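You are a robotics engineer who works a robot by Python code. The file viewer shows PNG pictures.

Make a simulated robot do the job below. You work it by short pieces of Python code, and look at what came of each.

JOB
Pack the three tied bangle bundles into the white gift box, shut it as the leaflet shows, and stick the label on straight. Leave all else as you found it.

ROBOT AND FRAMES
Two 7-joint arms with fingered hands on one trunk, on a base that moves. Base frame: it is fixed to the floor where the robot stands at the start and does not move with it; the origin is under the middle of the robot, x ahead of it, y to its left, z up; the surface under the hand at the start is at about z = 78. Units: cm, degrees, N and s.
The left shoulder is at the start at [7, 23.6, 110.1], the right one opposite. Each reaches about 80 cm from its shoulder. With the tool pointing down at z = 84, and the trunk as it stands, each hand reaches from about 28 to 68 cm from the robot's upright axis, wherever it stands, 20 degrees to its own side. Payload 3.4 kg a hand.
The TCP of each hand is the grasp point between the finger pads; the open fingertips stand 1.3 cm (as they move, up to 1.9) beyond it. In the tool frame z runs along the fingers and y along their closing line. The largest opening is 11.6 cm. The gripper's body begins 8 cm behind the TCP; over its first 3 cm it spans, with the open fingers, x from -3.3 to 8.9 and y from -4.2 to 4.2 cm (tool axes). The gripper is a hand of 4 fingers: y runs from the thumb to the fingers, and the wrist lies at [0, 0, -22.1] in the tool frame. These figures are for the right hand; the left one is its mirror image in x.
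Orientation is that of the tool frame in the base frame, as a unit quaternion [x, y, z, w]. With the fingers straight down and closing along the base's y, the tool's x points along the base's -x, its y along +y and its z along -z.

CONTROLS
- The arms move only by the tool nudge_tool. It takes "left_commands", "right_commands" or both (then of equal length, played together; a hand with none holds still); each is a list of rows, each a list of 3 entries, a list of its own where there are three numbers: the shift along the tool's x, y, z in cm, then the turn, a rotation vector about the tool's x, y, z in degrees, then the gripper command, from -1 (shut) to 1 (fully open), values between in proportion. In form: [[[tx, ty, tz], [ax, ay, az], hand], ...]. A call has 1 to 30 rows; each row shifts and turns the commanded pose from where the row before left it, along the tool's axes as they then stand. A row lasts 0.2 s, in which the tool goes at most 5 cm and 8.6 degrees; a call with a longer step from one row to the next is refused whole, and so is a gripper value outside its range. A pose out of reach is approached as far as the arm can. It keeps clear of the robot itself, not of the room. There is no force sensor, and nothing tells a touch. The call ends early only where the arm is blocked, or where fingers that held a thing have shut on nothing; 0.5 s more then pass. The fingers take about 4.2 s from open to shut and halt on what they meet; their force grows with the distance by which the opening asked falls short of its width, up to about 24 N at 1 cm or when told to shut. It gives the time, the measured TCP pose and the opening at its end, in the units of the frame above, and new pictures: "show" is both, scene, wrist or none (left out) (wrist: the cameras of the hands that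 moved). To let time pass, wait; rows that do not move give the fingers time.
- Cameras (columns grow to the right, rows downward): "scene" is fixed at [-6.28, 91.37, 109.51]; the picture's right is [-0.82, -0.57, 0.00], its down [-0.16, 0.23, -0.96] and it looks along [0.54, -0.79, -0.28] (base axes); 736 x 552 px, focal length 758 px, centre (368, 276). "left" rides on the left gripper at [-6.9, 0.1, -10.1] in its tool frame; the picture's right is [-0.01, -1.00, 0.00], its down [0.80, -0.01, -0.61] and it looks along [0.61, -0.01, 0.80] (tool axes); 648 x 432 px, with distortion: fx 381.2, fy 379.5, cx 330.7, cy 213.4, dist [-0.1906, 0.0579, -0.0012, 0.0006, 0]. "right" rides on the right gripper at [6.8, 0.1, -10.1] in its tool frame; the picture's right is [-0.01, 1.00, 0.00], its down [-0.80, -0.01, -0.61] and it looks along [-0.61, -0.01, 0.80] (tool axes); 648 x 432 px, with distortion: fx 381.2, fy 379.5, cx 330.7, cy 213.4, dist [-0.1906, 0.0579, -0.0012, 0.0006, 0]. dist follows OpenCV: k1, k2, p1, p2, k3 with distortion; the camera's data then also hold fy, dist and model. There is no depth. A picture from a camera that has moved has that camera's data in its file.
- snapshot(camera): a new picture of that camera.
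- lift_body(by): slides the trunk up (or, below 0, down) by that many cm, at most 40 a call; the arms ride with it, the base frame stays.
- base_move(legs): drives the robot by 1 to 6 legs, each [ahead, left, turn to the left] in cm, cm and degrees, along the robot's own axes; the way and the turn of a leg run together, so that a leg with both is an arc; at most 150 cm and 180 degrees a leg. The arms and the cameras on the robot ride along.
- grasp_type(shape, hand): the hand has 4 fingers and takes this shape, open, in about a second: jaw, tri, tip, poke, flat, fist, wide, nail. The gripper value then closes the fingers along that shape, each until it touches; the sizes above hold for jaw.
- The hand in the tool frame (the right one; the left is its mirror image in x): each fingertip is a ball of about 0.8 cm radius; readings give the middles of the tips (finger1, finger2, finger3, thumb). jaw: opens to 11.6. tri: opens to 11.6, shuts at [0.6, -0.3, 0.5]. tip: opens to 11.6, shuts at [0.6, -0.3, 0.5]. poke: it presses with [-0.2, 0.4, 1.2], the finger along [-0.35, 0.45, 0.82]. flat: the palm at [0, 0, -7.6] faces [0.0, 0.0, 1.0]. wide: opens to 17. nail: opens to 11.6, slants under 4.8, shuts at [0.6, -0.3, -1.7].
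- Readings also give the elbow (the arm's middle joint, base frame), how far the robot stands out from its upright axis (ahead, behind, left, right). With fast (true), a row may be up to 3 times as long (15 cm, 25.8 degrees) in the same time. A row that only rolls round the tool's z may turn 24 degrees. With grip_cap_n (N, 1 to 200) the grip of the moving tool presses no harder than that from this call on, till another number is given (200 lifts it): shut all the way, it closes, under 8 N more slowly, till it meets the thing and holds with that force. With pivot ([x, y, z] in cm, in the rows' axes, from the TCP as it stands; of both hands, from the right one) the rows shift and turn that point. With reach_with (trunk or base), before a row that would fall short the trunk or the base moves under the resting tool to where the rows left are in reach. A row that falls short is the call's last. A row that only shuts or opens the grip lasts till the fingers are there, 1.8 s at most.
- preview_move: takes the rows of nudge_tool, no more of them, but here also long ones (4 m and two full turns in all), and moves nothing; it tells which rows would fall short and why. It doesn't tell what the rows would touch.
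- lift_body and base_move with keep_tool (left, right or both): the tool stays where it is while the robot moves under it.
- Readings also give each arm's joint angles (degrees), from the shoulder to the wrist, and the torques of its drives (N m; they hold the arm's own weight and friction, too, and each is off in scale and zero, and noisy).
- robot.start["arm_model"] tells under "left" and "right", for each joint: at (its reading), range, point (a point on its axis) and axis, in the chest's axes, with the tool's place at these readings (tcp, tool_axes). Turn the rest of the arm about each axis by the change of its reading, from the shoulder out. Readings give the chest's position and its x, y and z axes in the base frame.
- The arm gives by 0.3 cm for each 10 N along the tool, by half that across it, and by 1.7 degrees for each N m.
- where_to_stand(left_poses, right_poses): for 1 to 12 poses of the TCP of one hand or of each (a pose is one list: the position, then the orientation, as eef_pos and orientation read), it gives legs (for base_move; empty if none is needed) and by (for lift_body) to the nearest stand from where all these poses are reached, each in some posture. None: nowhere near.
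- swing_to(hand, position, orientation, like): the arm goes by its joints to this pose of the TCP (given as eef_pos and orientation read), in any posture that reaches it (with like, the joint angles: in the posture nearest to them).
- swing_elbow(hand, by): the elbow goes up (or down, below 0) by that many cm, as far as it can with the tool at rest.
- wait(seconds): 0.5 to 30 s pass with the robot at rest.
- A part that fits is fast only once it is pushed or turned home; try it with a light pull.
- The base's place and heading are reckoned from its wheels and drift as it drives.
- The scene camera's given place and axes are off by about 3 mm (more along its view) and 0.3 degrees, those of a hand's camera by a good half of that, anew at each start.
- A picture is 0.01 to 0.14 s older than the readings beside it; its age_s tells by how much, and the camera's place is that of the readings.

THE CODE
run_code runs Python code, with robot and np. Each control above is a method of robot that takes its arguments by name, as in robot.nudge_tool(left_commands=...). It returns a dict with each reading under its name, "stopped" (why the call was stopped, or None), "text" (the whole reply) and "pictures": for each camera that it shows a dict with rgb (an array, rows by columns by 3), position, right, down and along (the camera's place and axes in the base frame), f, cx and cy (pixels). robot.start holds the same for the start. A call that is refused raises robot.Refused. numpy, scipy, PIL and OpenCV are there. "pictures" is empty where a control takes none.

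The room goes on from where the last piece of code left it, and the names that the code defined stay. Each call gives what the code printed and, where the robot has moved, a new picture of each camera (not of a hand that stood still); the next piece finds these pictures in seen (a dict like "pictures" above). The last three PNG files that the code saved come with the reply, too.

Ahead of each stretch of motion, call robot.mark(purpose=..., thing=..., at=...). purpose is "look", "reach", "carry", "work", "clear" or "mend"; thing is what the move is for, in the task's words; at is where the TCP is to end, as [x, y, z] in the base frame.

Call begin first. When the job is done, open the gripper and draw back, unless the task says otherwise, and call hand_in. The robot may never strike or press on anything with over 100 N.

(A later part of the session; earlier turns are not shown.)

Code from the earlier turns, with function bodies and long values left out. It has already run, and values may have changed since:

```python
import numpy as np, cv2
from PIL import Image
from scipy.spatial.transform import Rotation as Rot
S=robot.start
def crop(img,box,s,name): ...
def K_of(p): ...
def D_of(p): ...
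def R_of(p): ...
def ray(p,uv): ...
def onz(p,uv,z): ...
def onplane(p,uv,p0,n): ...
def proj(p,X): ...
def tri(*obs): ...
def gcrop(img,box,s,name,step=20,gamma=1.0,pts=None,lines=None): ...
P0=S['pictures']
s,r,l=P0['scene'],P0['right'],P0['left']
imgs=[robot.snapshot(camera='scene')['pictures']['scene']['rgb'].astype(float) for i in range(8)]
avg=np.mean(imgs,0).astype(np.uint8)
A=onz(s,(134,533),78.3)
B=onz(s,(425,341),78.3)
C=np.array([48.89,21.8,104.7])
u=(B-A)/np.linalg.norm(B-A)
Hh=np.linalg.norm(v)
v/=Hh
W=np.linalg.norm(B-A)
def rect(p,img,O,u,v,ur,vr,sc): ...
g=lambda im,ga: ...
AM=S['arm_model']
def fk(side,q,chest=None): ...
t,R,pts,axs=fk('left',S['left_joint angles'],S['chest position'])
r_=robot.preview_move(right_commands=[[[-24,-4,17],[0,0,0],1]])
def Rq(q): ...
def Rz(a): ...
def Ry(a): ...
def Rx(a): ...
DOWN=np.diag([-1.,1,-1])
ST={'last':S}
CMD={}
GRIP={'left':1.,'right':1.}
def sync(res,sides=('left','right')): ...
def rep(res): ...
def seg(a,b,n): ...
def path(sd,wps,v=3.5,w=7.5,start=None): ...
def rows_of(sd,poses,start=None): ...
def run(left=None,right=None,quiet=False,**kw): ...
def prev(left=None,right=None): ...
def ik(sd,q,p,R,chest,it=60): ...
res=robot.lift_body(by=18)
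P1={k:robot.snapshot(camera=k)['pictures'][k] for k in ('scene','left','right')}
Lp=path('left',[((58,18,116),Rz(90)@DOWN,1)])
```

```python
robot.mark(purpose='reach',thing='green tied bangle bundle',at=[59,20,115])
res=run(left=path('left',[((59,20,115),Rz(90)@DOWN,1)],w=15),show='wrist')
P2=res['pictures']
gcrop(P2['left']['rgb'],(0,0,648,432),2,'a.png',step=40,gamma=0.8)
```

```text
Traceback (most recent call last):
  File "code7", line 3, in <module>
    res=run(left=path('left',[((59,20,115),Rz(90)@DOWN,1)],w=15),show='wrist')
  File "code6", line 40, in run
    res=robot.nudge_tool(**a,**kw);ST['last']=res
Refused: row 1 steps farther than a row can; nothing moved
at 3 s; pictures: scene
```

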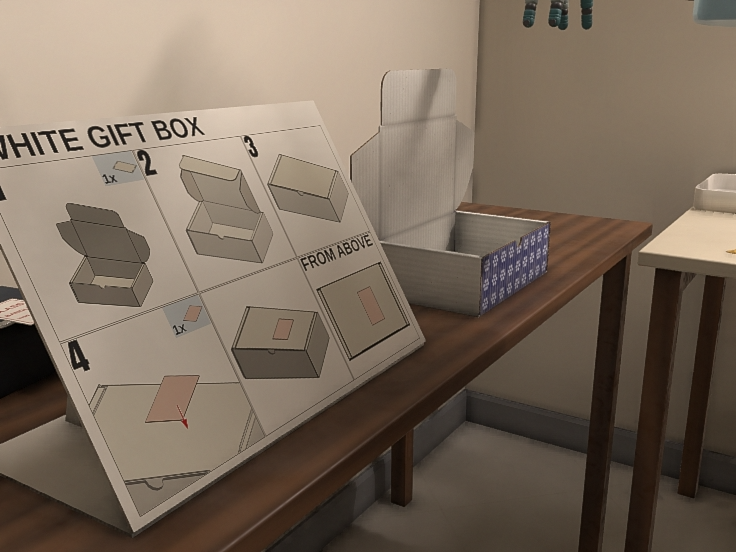

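```python
res=run(left=path('left',[((59,20,115),Rz(90)@DOWN,1)],w=8.4),show='wrist')
P2=res['pictures']
gcrop(P2['left']['rgb'],(0,0,648,432),2,'a.png',step=40,gamma=0.8)
```

```text
t 6.3 stopped None chest [0.3, -0.01, 127.94] base [0.68, -0.17, 0.0]
left [58.88, 19.99, 114.99] err [-0.12 -0.01 -0.01] [ 0.41 -0.24  0.16] open 11.6 q [96.5, 28.6, -83.0, 62.3, -90.0, 101.5, 34.0] elbow [32.05, 34.12, 130.95]
right [36.35, -19.39, 114.43] err [ 0.06 -0.07  0.1 ] [0. 0. 0.] open 11.6 q [70.0, 53.9, -50.9, 128.1, -85.2, 115.0, 161.2] elbow [24.56, -44.44, 123.49]
at 6 s; pictures: scene, left, a.png
```

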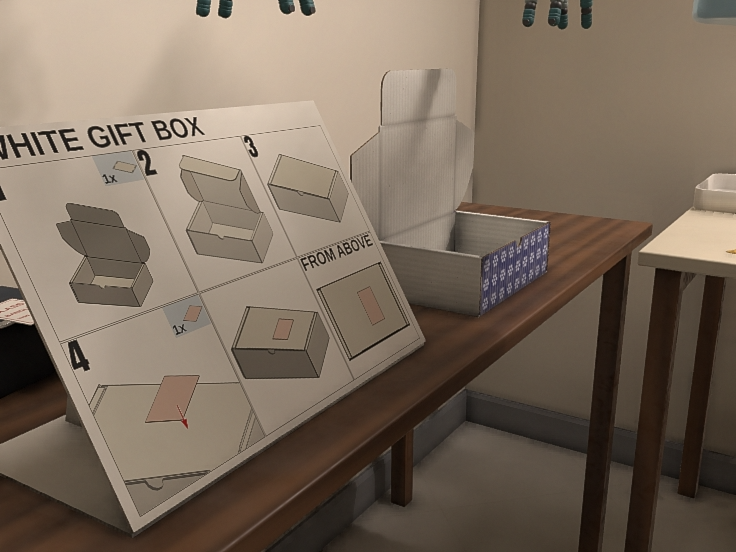

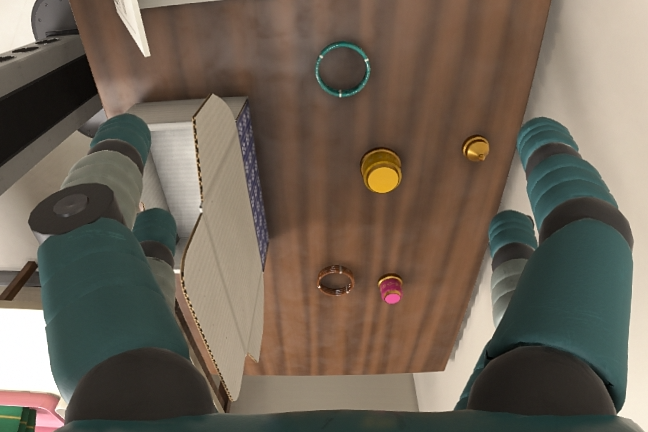

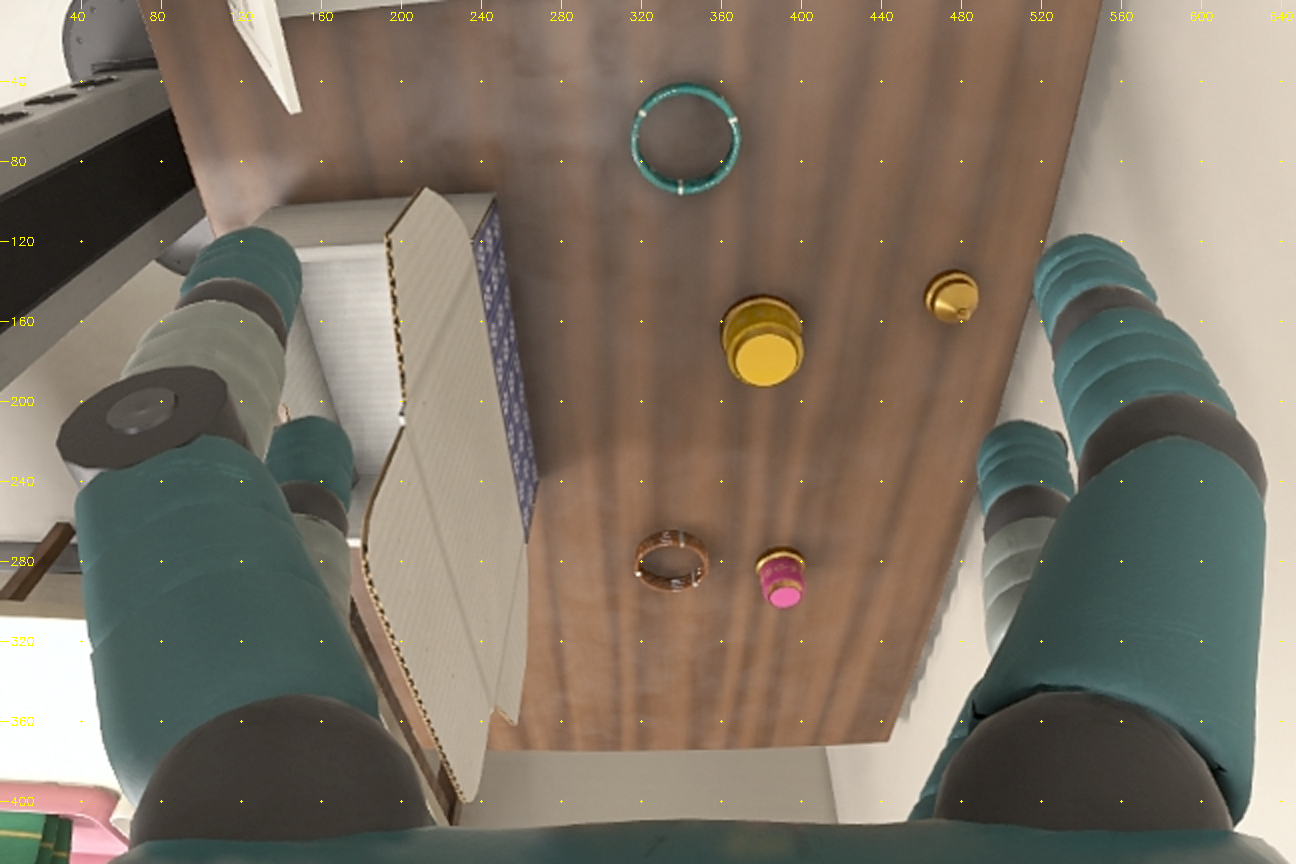

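```python
def ortho(p,z=78,xr=(20,92),yr=(-65,75),sc=5,img=None):
    im=rect(p,p['rgb'] if img is None else img,np.array([0,0,z]),[0,-1,0],[1,0,0],(-yr[1],-yr[0]),xr,sc)
    uu,vv=np.meshgrid(np.arange(-yr[1],-yr[0],1/sc),np.arange(xr[1],xr[0],-1/sc))
    X=np.stack([vv,-uu,np.full_like(uu,z)],-1); Xc=(X-p['position'])@R_of(p)
    im[(Xc[...,2]<=0)|(np.hypot(Xc[...,0],Xc[...,1])/np.maximum(Xc[...,2],1e-6)>1.4)]=0
    return im
im=np.vstack([np.hstack([ortho(P0['right']),ortho(P1['right'])]),np.hstack([ortho(P0['left']),ortho(P2['left'])]),np.hstack([ortho(P1['left']),ortho(P1['scene'])])])
Image.fromarray(g(im,0.8)).save('a.png')
gcrop(P1['scene']['rgb'],(630,160,736,290),8,'b.png')
gcrop(P1['left']['rgb'],(0,0,200,100),6,'c.png')
l2=P2['left']
print('green',onz(l2,(342,69),78.8),onz(l2,(315,69),78.8),onz(l2,(369,69),78.8))
print('brown',tri((l2,(335,279.5)),(r,(294,284))))
print('yellow',onz(l2,(380,164),78.3),'gold',onz(l2,(475,146),78.3),'pink',onz(l2,(389,281),78.3))
```

```text
green [60.33 13.87 78.8 ] [57.06 13.84 78.8 ] [63.61 13.94 78.8 ]
brown (array([ 60.26, -23.41,  78.49]), [0.19, 0.19])
yellow [66.09  0.34 78.3 ] gold [79.32  3.56 78.3 ] pink [ 69.93 -23.77  78.3 ]
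at 6 s; pictures: a.png, b.png, c.png
```

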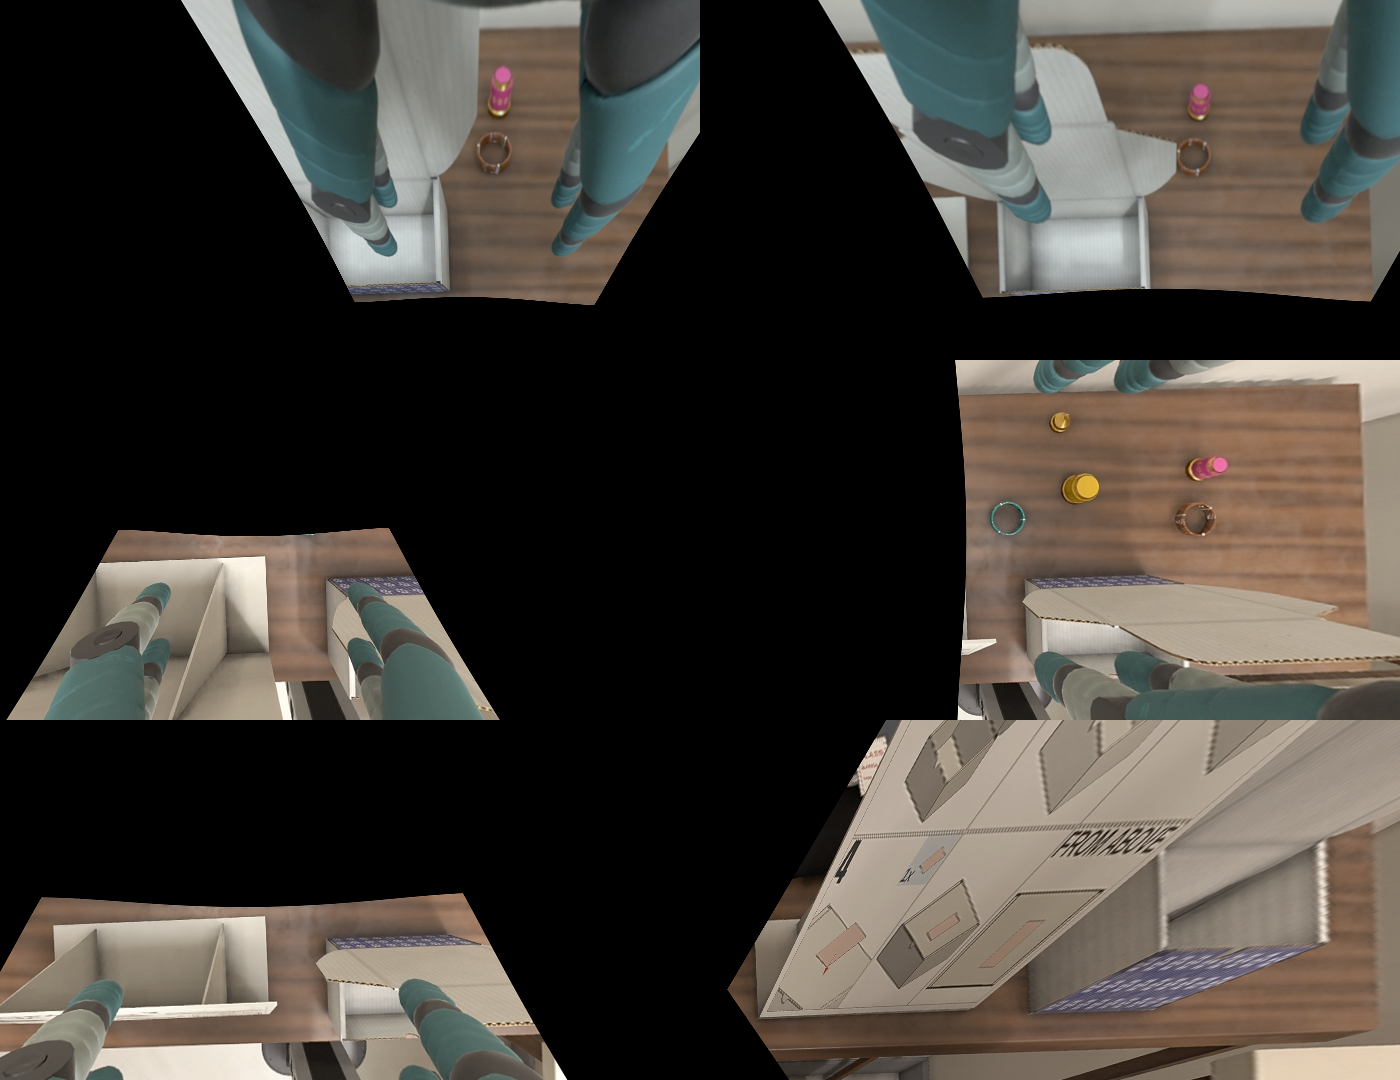

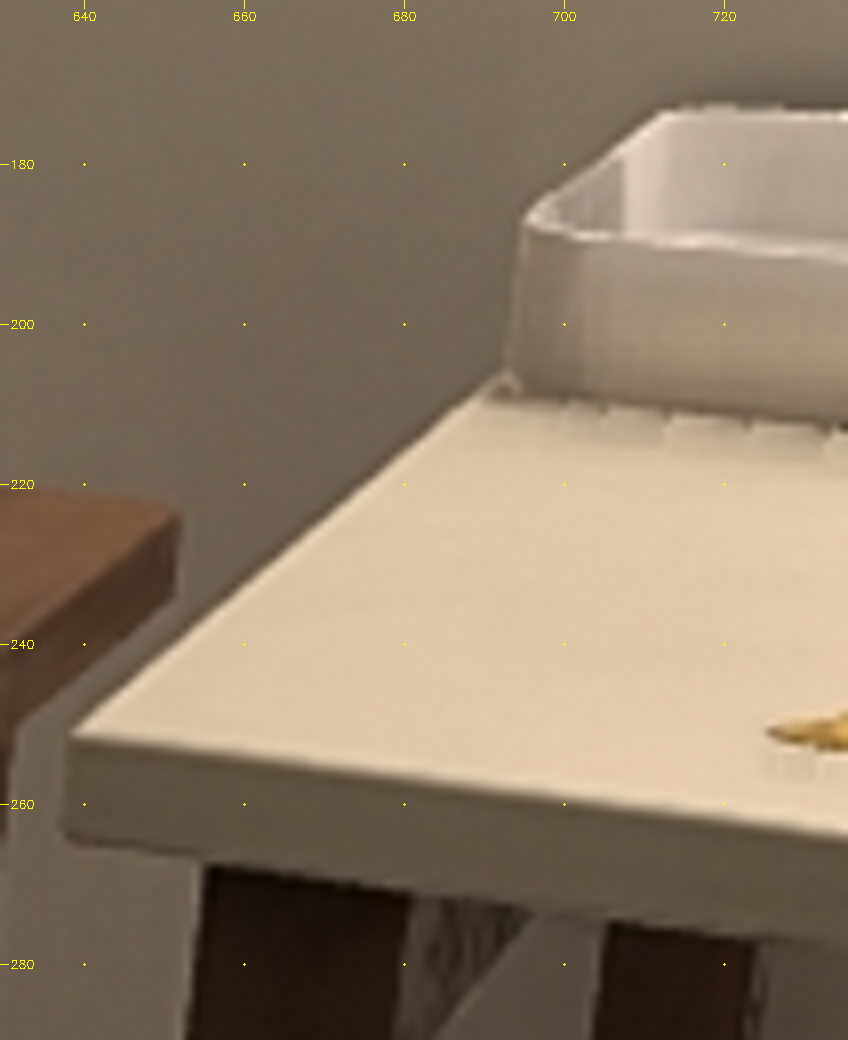

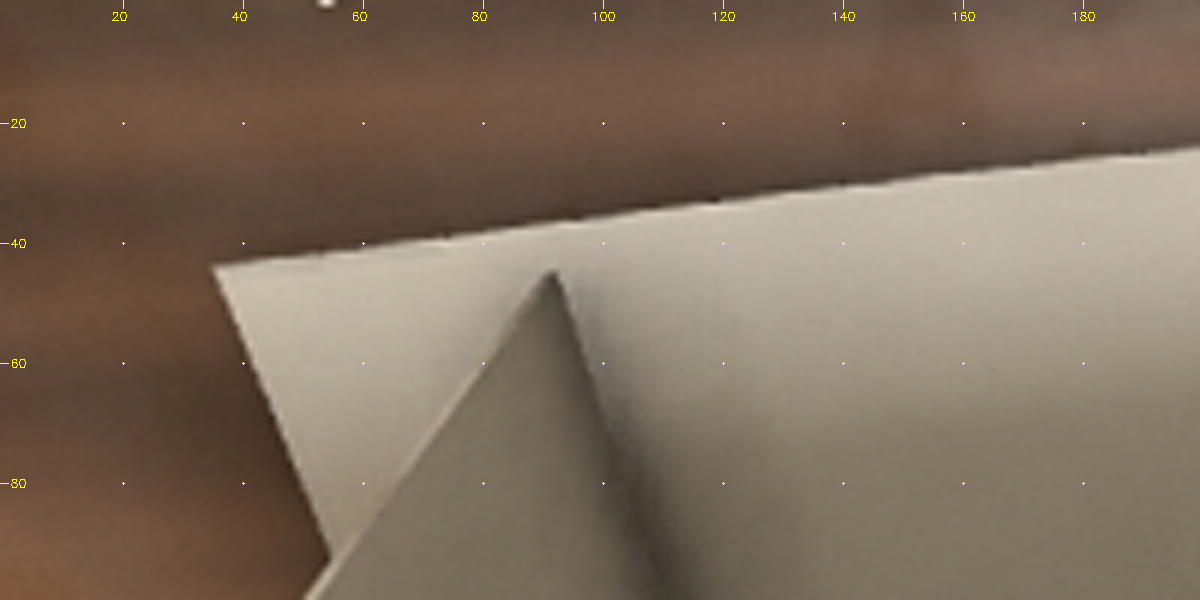

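```python
robot.mark(purpose='reach',thing='green tied bangle bundle',at=[59,17,113])
res=run(left=path('left',[((59,17,113),Rz(195)@DOWN,1)],w=8.4),show='wrist')
P3=res['pictures']
gcrop(P3['left']['rgb'],(0,0,648,432),2,'a.png',step=40,gamma=0.8)
Image.fromarray(g(ortho(P3['left'],sc=8),0.8)).save('b.png')
```

```text
t 9.5 stopped None chest [0.3, -0.03, 127.94] base [0.68, -0.17, 0.0]
left [58.71, 17.07, 113.2] err [-0.29  0.07  0.2 ] [ 0.24 -0.08  0.06] open 11.6 q [94.3, 25.4, -82.8, 62.3, -91.0, 99.8, 142.2] elbow [32.68, 32.8, 130.32]
right [36.36, -19.41, 114.43] err [ 0.07 -0.09  0.1 ] [0. 0. 0.] open 11.6 q [70.0, 53.9, -50.9, 128.1, -85.2, 115.0, 161.2] elbow [24.56, -44.44, 123.49]
at 10 s; pictures: scene, left, a.png, b.png
```

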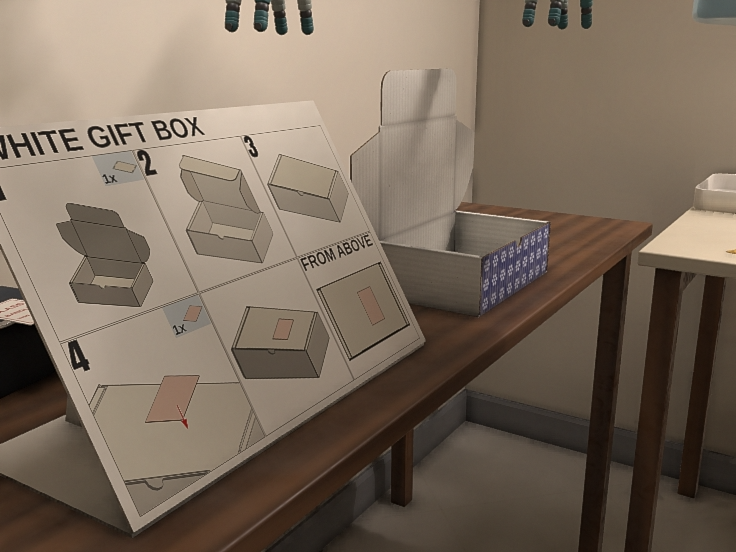

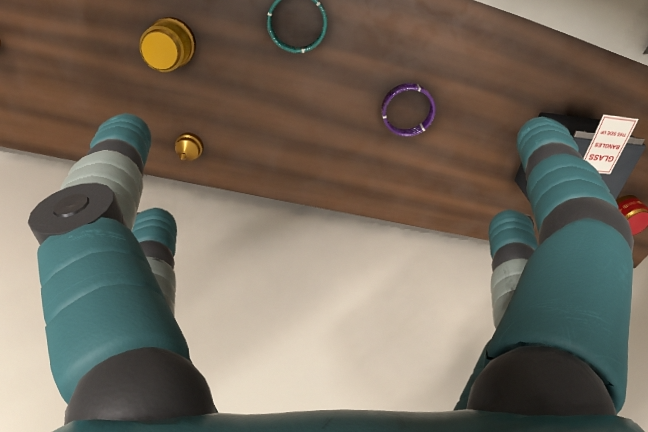

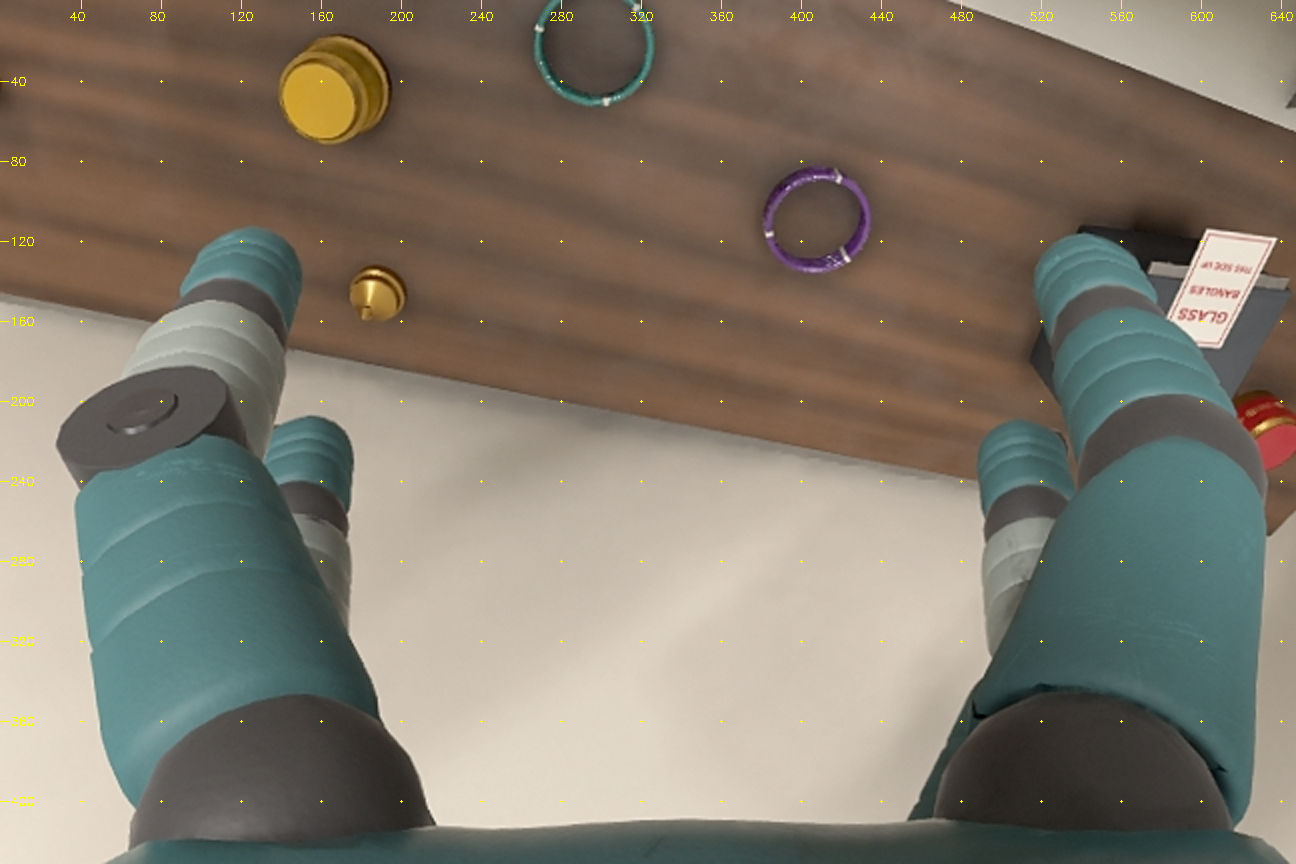

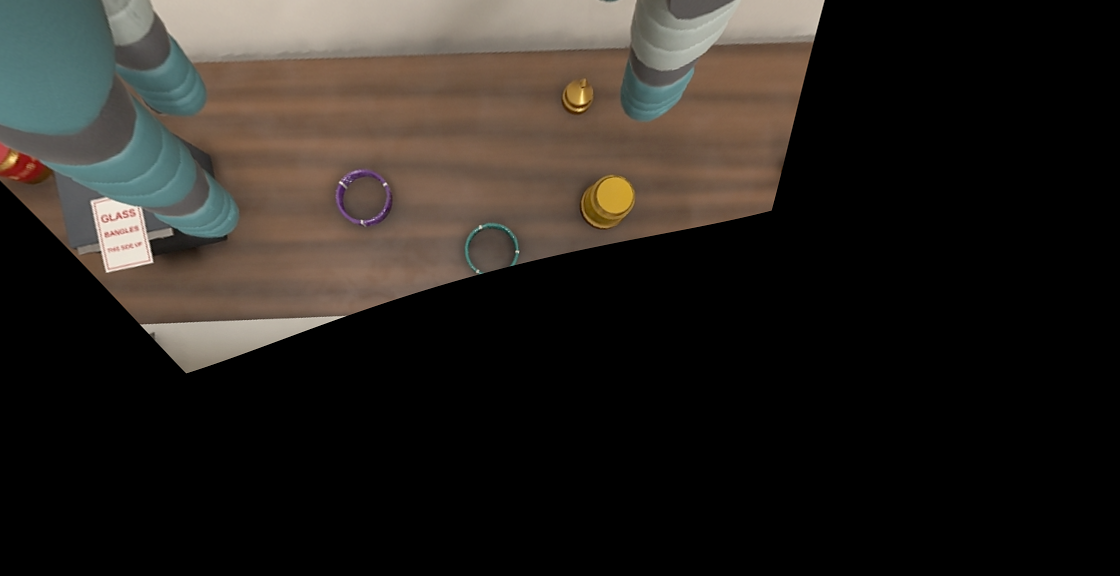

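```python
def avgsnap(cam,n=6):
    ps=[robot.snapshot(camera=cam)['pictures'][cam] for i in range(n)]
    p=dict(ps[0]);p['rgb']=np.mean([q['rgb'].astype(float) for q in ps],0).astype(np.uint8);return p
l3=avgsnap('left')
gcrop(l3['rgb'],(500,90,648,240),7,'a.png',step=10,gamma=0.75)
gcrop(l3['rgb'],(360,65,460,155),10,'b.png',step=10,gamma=0.75)
gcrop(l2['rgb'],(300,250,420,320),10,'c.png',step=10,gamma=0.75)
```

```text
at 10 s; pictures: a.png, b.png, c.png
```

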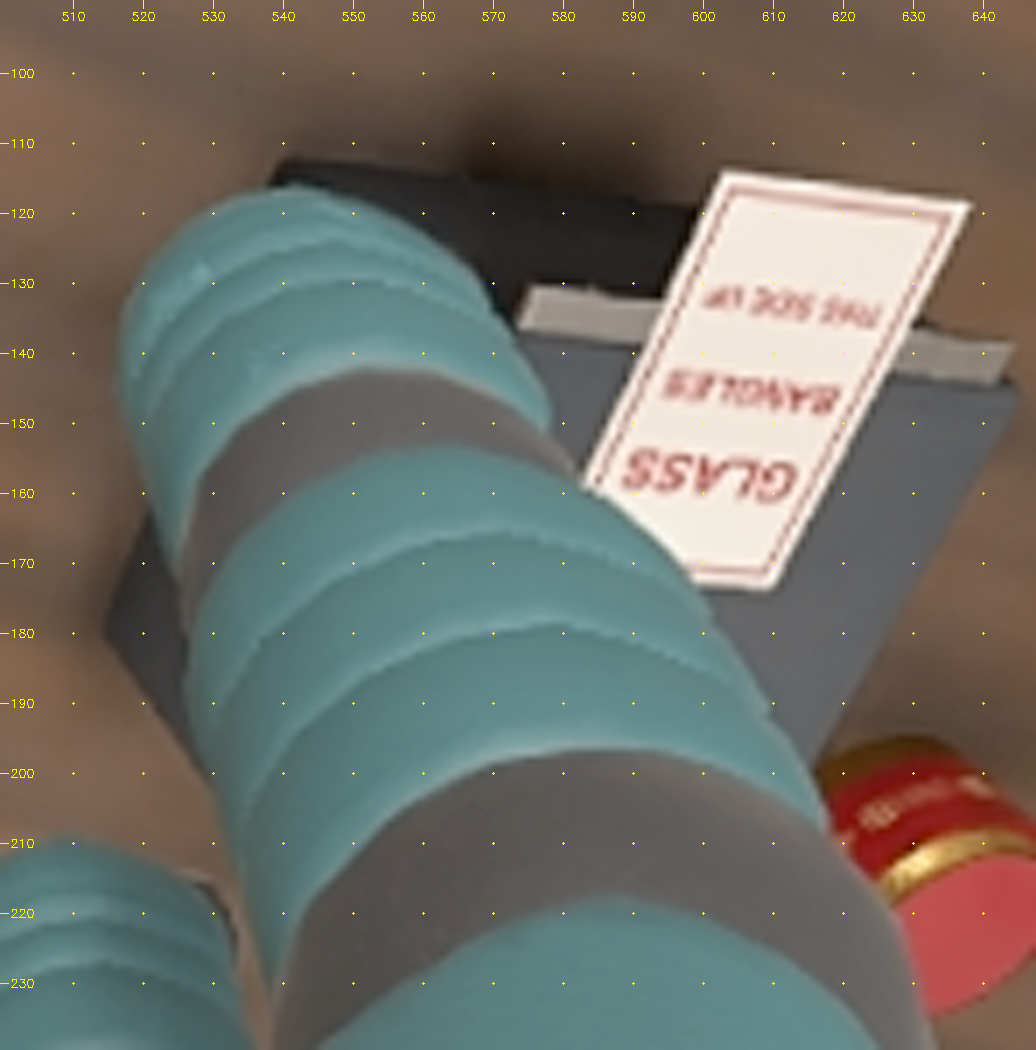

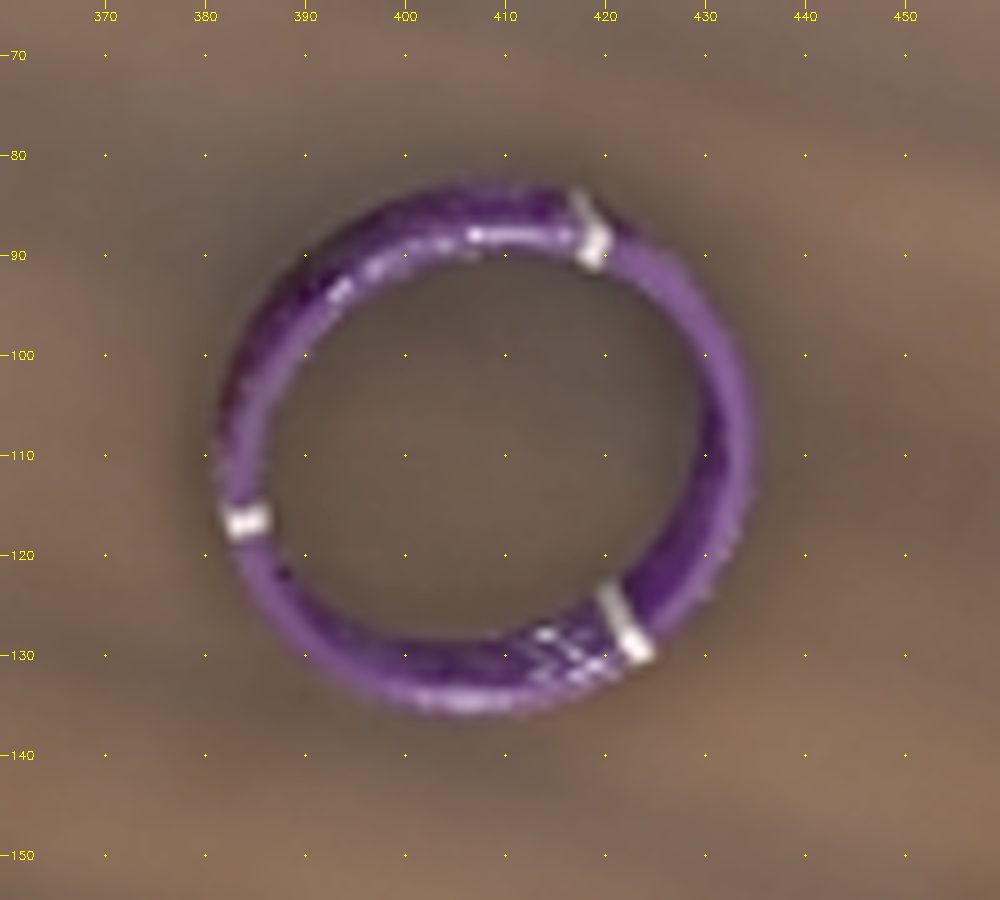

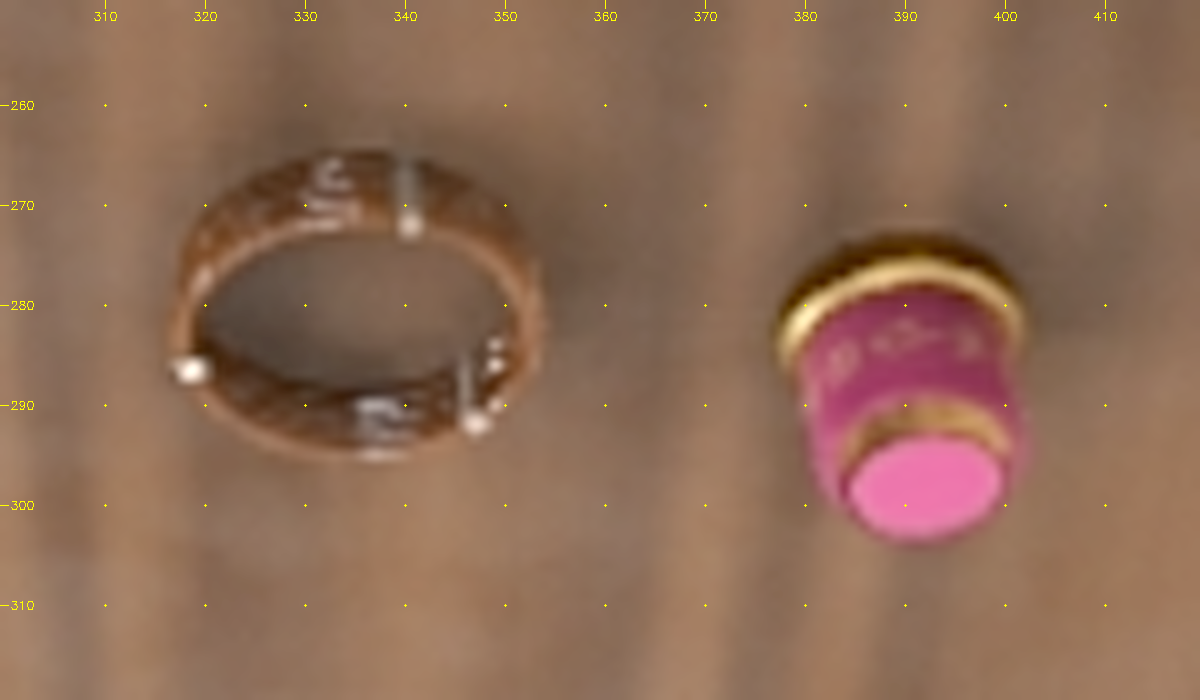

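```python
s1=P1['scene'];r1=P1['right'];l1=P1['left']
print('label near-left corner',tri((l3,(638.5,118.5)),(s,(32,325.5))))
print('label far-right',onz(s,(12,298),85.2))
for z in (85.0,85.3):
    c=[onz(l3,uv,z) for uv in [(638.5,118.5),(602.5,113.7),(610,174)]];print(z,c,np.linalg.norm(c[0]-c[1]),np.linalg.norm(c[0]-c[2]))
print('peel edge',onz(l3,(576,130.5),85.1),onz(l3,(644.5,138.5),85.1),'holder base',onz(l3,(539.5,112),78),onz(l3,(514,180),78),'red',onz(l3,(626,205),78))
def circ3(P):
    P=np.array(P);A=np.c_[2*P[:,:2],np.ones(len(P))];b=(P[:,:2]**2).sum(1);x=np.linalg.lstsq(A,b,rcond=None)[0];return x[:2],np.sqrt(x[2]+x[:2]@x[:2])
print('purple',circ3([onz(l3,uv,79.8) for uv in [(419,89),(384,116.7),(423.3,129.3)]]))
print('brown',circ3([onz(l2,uv,79.8) for uv in [(340.5,272),(318.5,286.5),(347.3,292)]]))
b=onz(l2,(340,264.5),78);print(b,onplane(l2,(340.5,272),b+[0,-0.25,0],[0,1,0]))
print('green ties',tri((l2,(340,93)),(l3,(269,13.5))),tri((l2,(366,60)),(l3,(302,50))),tri((l2,(320,56)),(l3,(317.5,3))))
print('green',circ3([onz(l2,uv,79.8) for uv in [(340,93),(366,60),(320,56)]]),circ3([onz(l3,uv,79.8) for uv in [(269,13.5),(302,50),(317.5,3)]]))
gcrop(s1['rgb'],(335,55,575,330),4,'a.png',gamma=0.8)
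gcrop(r1['rgb'],(260,0,648,310),3,'b.png',gamma=0.8)
gcrop(l1['rgb'],(320,30,648,300),4,'c.png',gamma=0.8)
```

```text
label near-left corner (array([57.06, 54.26, 85.37]), [0.04, 0.04])
label far-right [67.02 50.25 85.2 ]
85.0 [array([57.08, 54.6 , 85.  ]), array([58.16, 49.52, 85.  ]), array([64.73, 56.31, 85.  ])] 5.191370435741391 7.839545594705922
85.3 [array([57.05, 54.29, 85.3 ]), array([58.11, 49.25, 85.3 ]), array([64.64, 55.99, 85.3 ])] 5.150728182851971 7.778171281594969
peel edge [61.07 47.46 85.1 ] [58.95 57.31 85.1 ] holder base [62.1 46.6 78. ] [72.64 48.83 78.  ] red [71.07 71.27 78.  ]
purple (array([66.91, 29.16]), np.float64(3.084500938575588))
brown (array([ 60.23, -22.85]), np.float64(3.070256504218419))
[ 60.98 -19.87  78.  ] [ 61.03 -20.12  79.57]
green ties (array([60.34, 10.5 , 78.24]), [0.19, 0.19]) (array([63.29, 14.99, 78.95]), [0.14, 0.14]) (array([57.82, 15.39, 79.  ]), [0.18, 0.18])
green (array([60.29, 14.16]), np.float64(3.0121027623183516)) (array([60.43, 13.61]), np.float64(3.0632927140708537))
at 10 s; pictures: a.png, b.png, c.png
```

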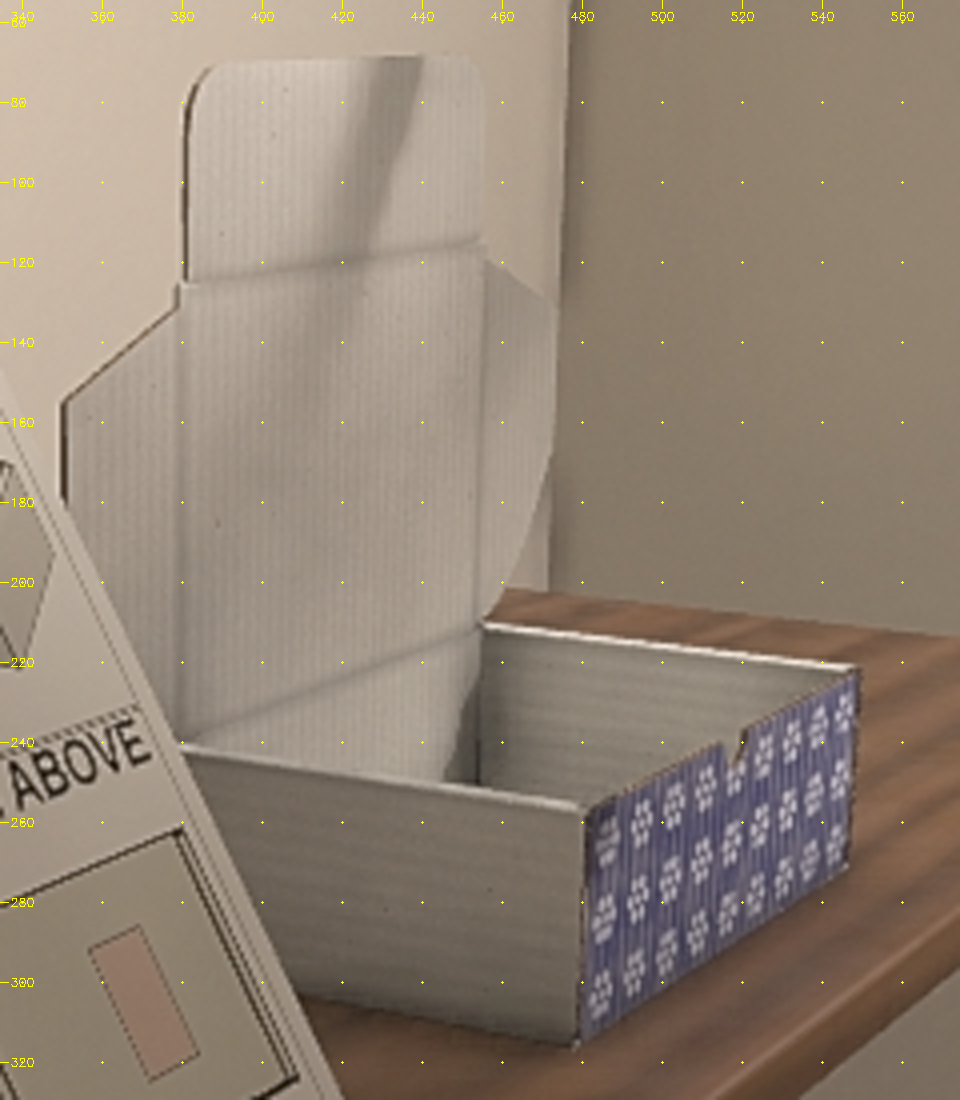

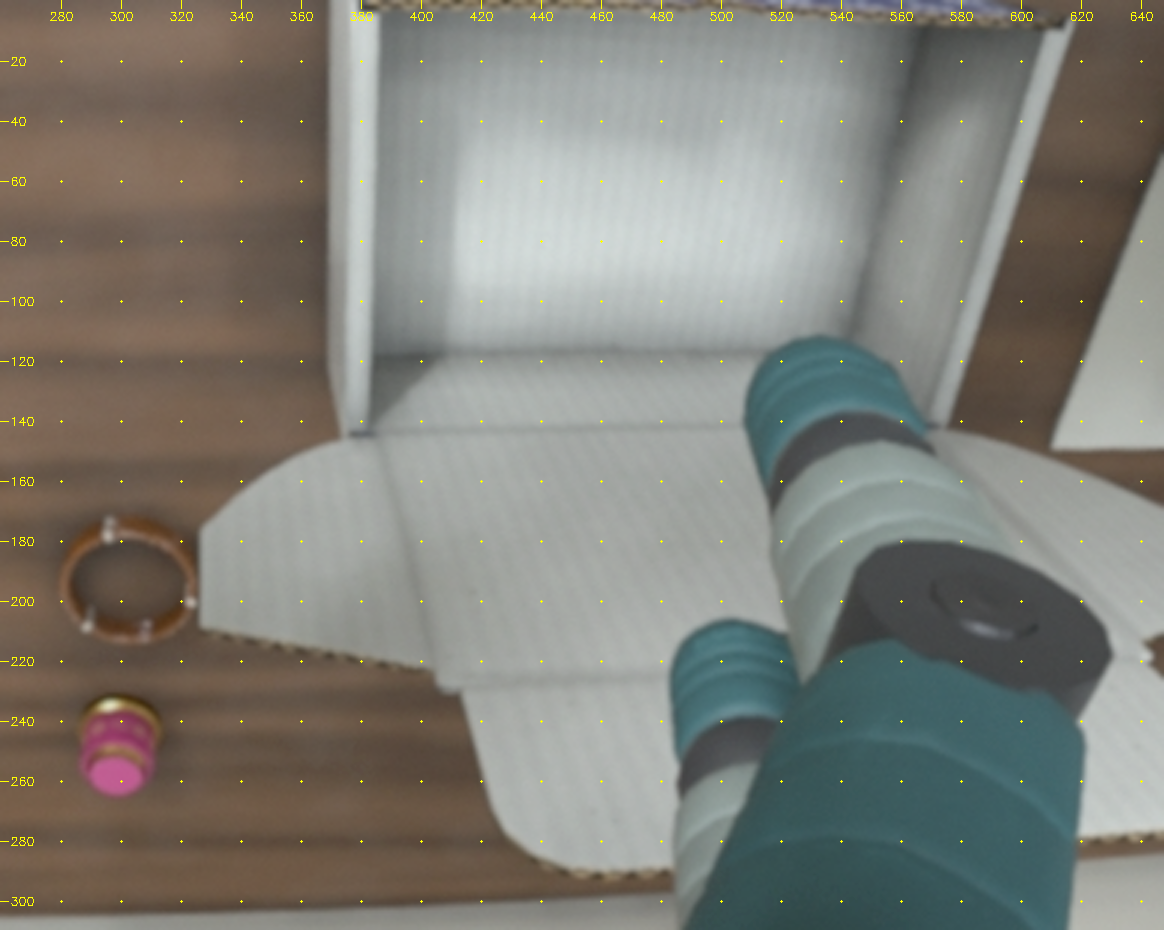

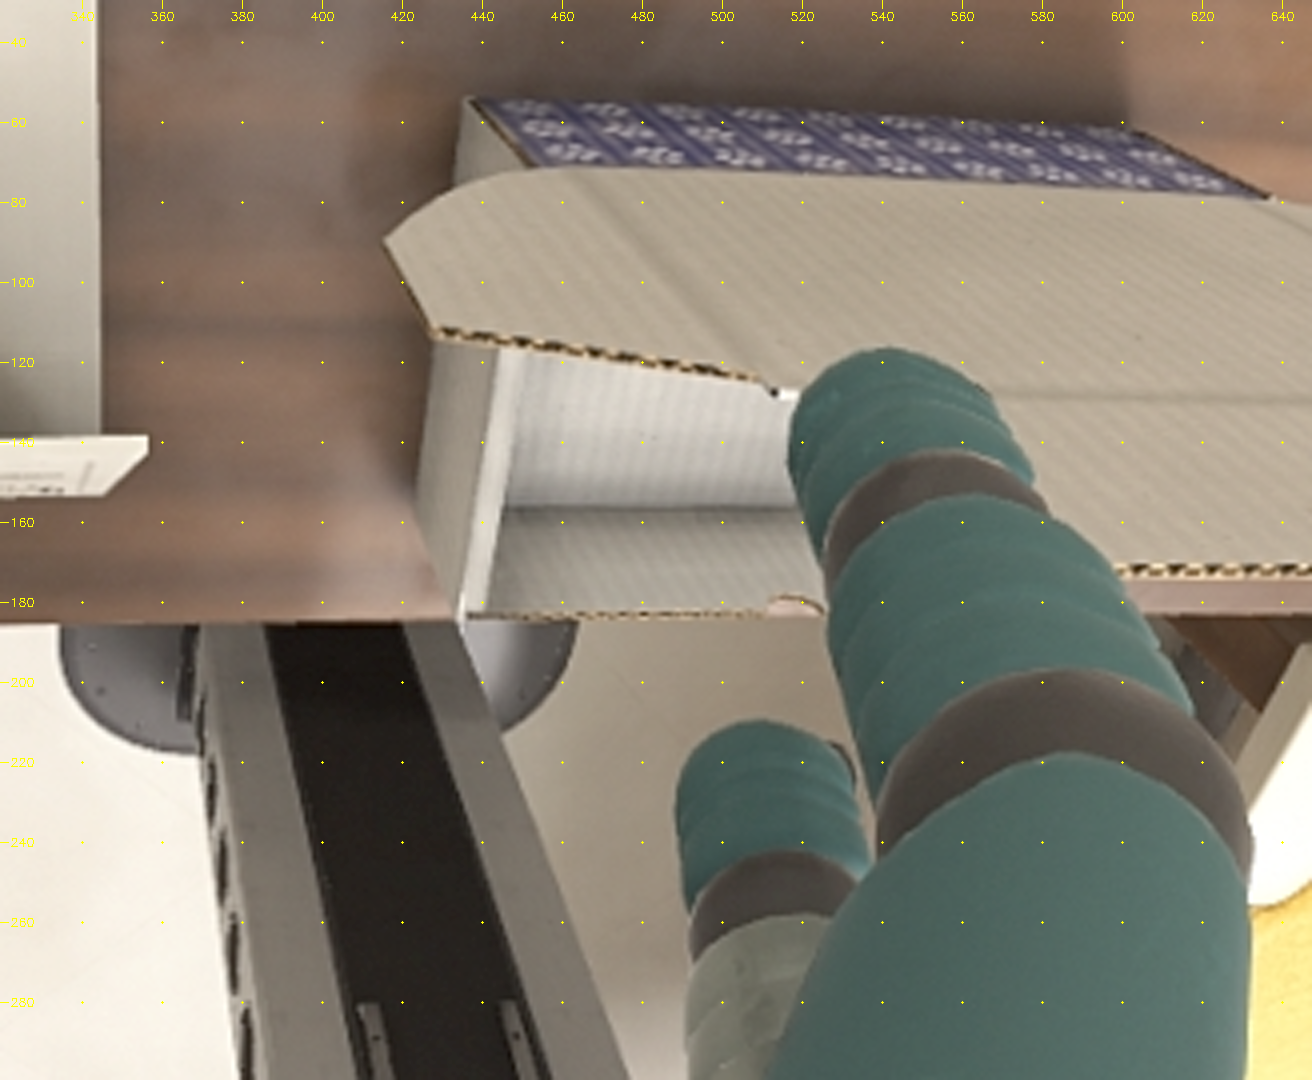

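```python
from scipy.optimize import least_squares
VIEWS={'s':('scene',s),'r':('right',r),'l':('left',l),'r1':('right',r1),'l1':('left',l1),'l2':('left',l2),'l3':('left',l3)}
OBS={
'FRT':dict(s=(549.5,221.5),r=(414,38)),
'FRB':dict(s=(546.5,271),r=(394,17)),
'FLB':dict(s=(478.5,316),l=(454,232),l1=(423,157)),
'FLT':dict(s=(481,257),l=(473,284),l1=(434,183),r1=(618,6)),
'BLB':dict(l=(482,105),l1=(436,53.5),l2=(247,96)),
'BRB':dict(l1=(605,62.5),l2=(268,239),r=(386,200),r1=(369,121)),
'RF1':dict(r1=(326,209),s=(474,131),l2=(256,361)),
'RF2':dict(r1=(326.5,176),r=(325,327),s=(473,167)),
'LF1':dict(s=(350,155.5),l1=(428,112.5),l2=(193,117)),
'LF2':dict(l1=(415.5,89.5),l=(472,196),l2=(212,93)),
'LTL':dict(s=(379,125.5),l1=(513,127.5),l2=(201,210),r1=(643,222)),
'LTR':dict(s=(455.5,115),r1=(406,230)),
'g1':dict(l2=(340,93),l3=(269,13.5)),'g2':dict(l2=(366,60),l3=(302,50)),'g3':dict(l2=(320,56),l3=(317.5,3)),
'b1':dict(l2=(340.5,272),r1=(323,200.5),r=(321,295.5)),'b2':dict(l2=(318.5,286.5),r1=(295.7,178.5),r=(283.5,271.5)),'b3':dict(l2=(347.3,292),r1=(288.7,208.5),r=(275.5,304)),
'lab':dict(l3=(638.5,118.5),s=(32,325.5),l1=(54,0.5)),
'leaf':dict(s=(314,100),l=(389,400),l1=(356.5,140),l2=(147,56)),
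'goldtip':dict(l2=(480.5,157),l3=(182.5,158)),
}
CAL={k:np.zeros(6) for k in ('scene','left','right')}
def cor(p,cam,c=None):
    c=CAL[cam] if c is None else c
    q=dict(p);R=Rot.from_matrix(R_of(p)).as_matrix();q['position']=np.array(p['position'])+R@c[:3];R2=R@Rot.from_rotvec(np.radians(c[3:])).as_matrix()
    q['right'],q['down'],q['along']=R2.T;return q
def ba(OBS,VIEWS,known={}):
    names=list(OBS);X0=np.array([known[n] if n in known else tri(*[(VIEWS[v][1],uv) for v,uv in OBS[n].items()])[0] for n in names]);cams=list(CAL);vs=[v for v in VIEWS if VIEWS[v][0]!='scene']
    def f(x,show=False):
        c={k:x[6*i:6*i+6] for i,k in enumerate(cams)};e=x[18:18+6*len(vs)].reshape(-1,6);X=x[18+6*len(vs):].reshape(-1,3)
        V={v:cor(p,k,c[k]+(e[vs.index(v)] if v in vs else 0)) for v,(k,p) in VIEWS.items()};out=[]
        for n,Xn in zip(names,X):
            rs=[proj(V[v],Xn)[0]-uv for v,uv in OBS[n].items()];out+=[q/0.8 for q in rs]
            if n in known: out.append((Xn-known[n])/0.1)
            if show:print(n,Xn,np.array([np.linalg.norm(q) for q in rs]))
        out.append(c['scene']/np.array([.3,.3,.5,.3,.3,.3]));out.append(c['left']/.18);out.append(c['right']/.18);out.append((e/np.array([.04]*3+[.06]*3)).ravel())
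        return np.concatenate(out)
    x=least_squares(f,np.r_[np.zeros(18+6*len(vs)),X0.ravel()],loss='soft_l1',f_scale=1.5).x;f(x,True)
    for i,k in enumerate(cams):CAL[k]=x[6*i:6*i+6]
    print(CAL);return dict(zip(names,x[18+6*len(vs):].reshape(-1,3)))
def tips(res,sd): return np.array(res[sd+'_eef_pos'])+np.array(res[sd+'_fingertips'])@Rq(res[sd+'_orientation']).T
print(proj(s,tips(S,'right')))
T0=tips(S,'right');OBS['t1']=dict(s=(544.5,153.2));OBS['t2']=dict(s=(520.2,151.2));KN={'t1':T0[0],'t2':T0[1]}
PT=ba(OBS,VIEWS,KN)
```

```text
[[545.6  155.71]
 [520.55 153.26]
 [553.68 145.27]
 [577.26 147.03]]
FRT [ 33.8  -14.8   85.65] [0.36 0.12]
FRB [ 33.9  -14.74  78.08] [0.53 0.23]
FLB [33.11  9.49 78.03] [0.42 1.42 1.28]
FLT [33.03  9.49 85.66] [0.39 0.07 0.73 0.55]
BLB [48.34  9.83 77.8 ] [0.14 0.46 0.25]
BRB [ 49.25 -14.33  78.64] [0.75 2.22 0.19 0.06]
RF1 [ 49.16 -19.65  97.63] [0.11 0.62 0.57]
RF2 [ 49.19 -19.68  92.21] [0.44 0.68 1.46]
LF1 [48.15 15.35 97.7 ] [1.25 0.72 0.11]
LF2 [48.32 15.46 92.46] [0.47 0.34 0.16]
LTL [ 48.44   8.71 100.8 ] [0.45 2.05 1.46 0.49]
LTR [ 49.09 -13.16 100.64] [0.02 0.01]
g1 [60.3  10.56 78.84] [0.41 0.35]
g2 [63.2  14.99 79.51] [0.03 0.03]
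g3 [57.81 15.38 79.57] [0.36 0.31]
b1 [ 61.14 -20.45  79.57] [0.21 0.21 0.06]
b2 [ 57.33 -24.13  79.62] [0.25 0.24 0.08]
b3 [ 62.48 -25.49  79.66] [0.47 0.31 0.08]
lab [56.9  54.06 85.53] [0.47 0.41 0.85]
leaf [ 48.73  21.87 104.61] [1.27 0.74 0.7  1.29]
goldtip [79.06  3.48 82.03] [0.92 0.87]
t1 [ 34.41 -12.72  95.82] [0.53]
t2 [ 38.2  -12.74  95.88] [0.43]
{'scene': array([ 0.18,  0.03,  0.35, -0.  , -0.04,  0.31]), 'left': array([-0.09, -0.05,  0.06, -0.07,  0.15,  0.07]), 'right': array([ 0.14, -0.09,  0.17, -0.23,  0.03, -0.01])}
at 10 s; pictures: none, as the robot has not moved
```

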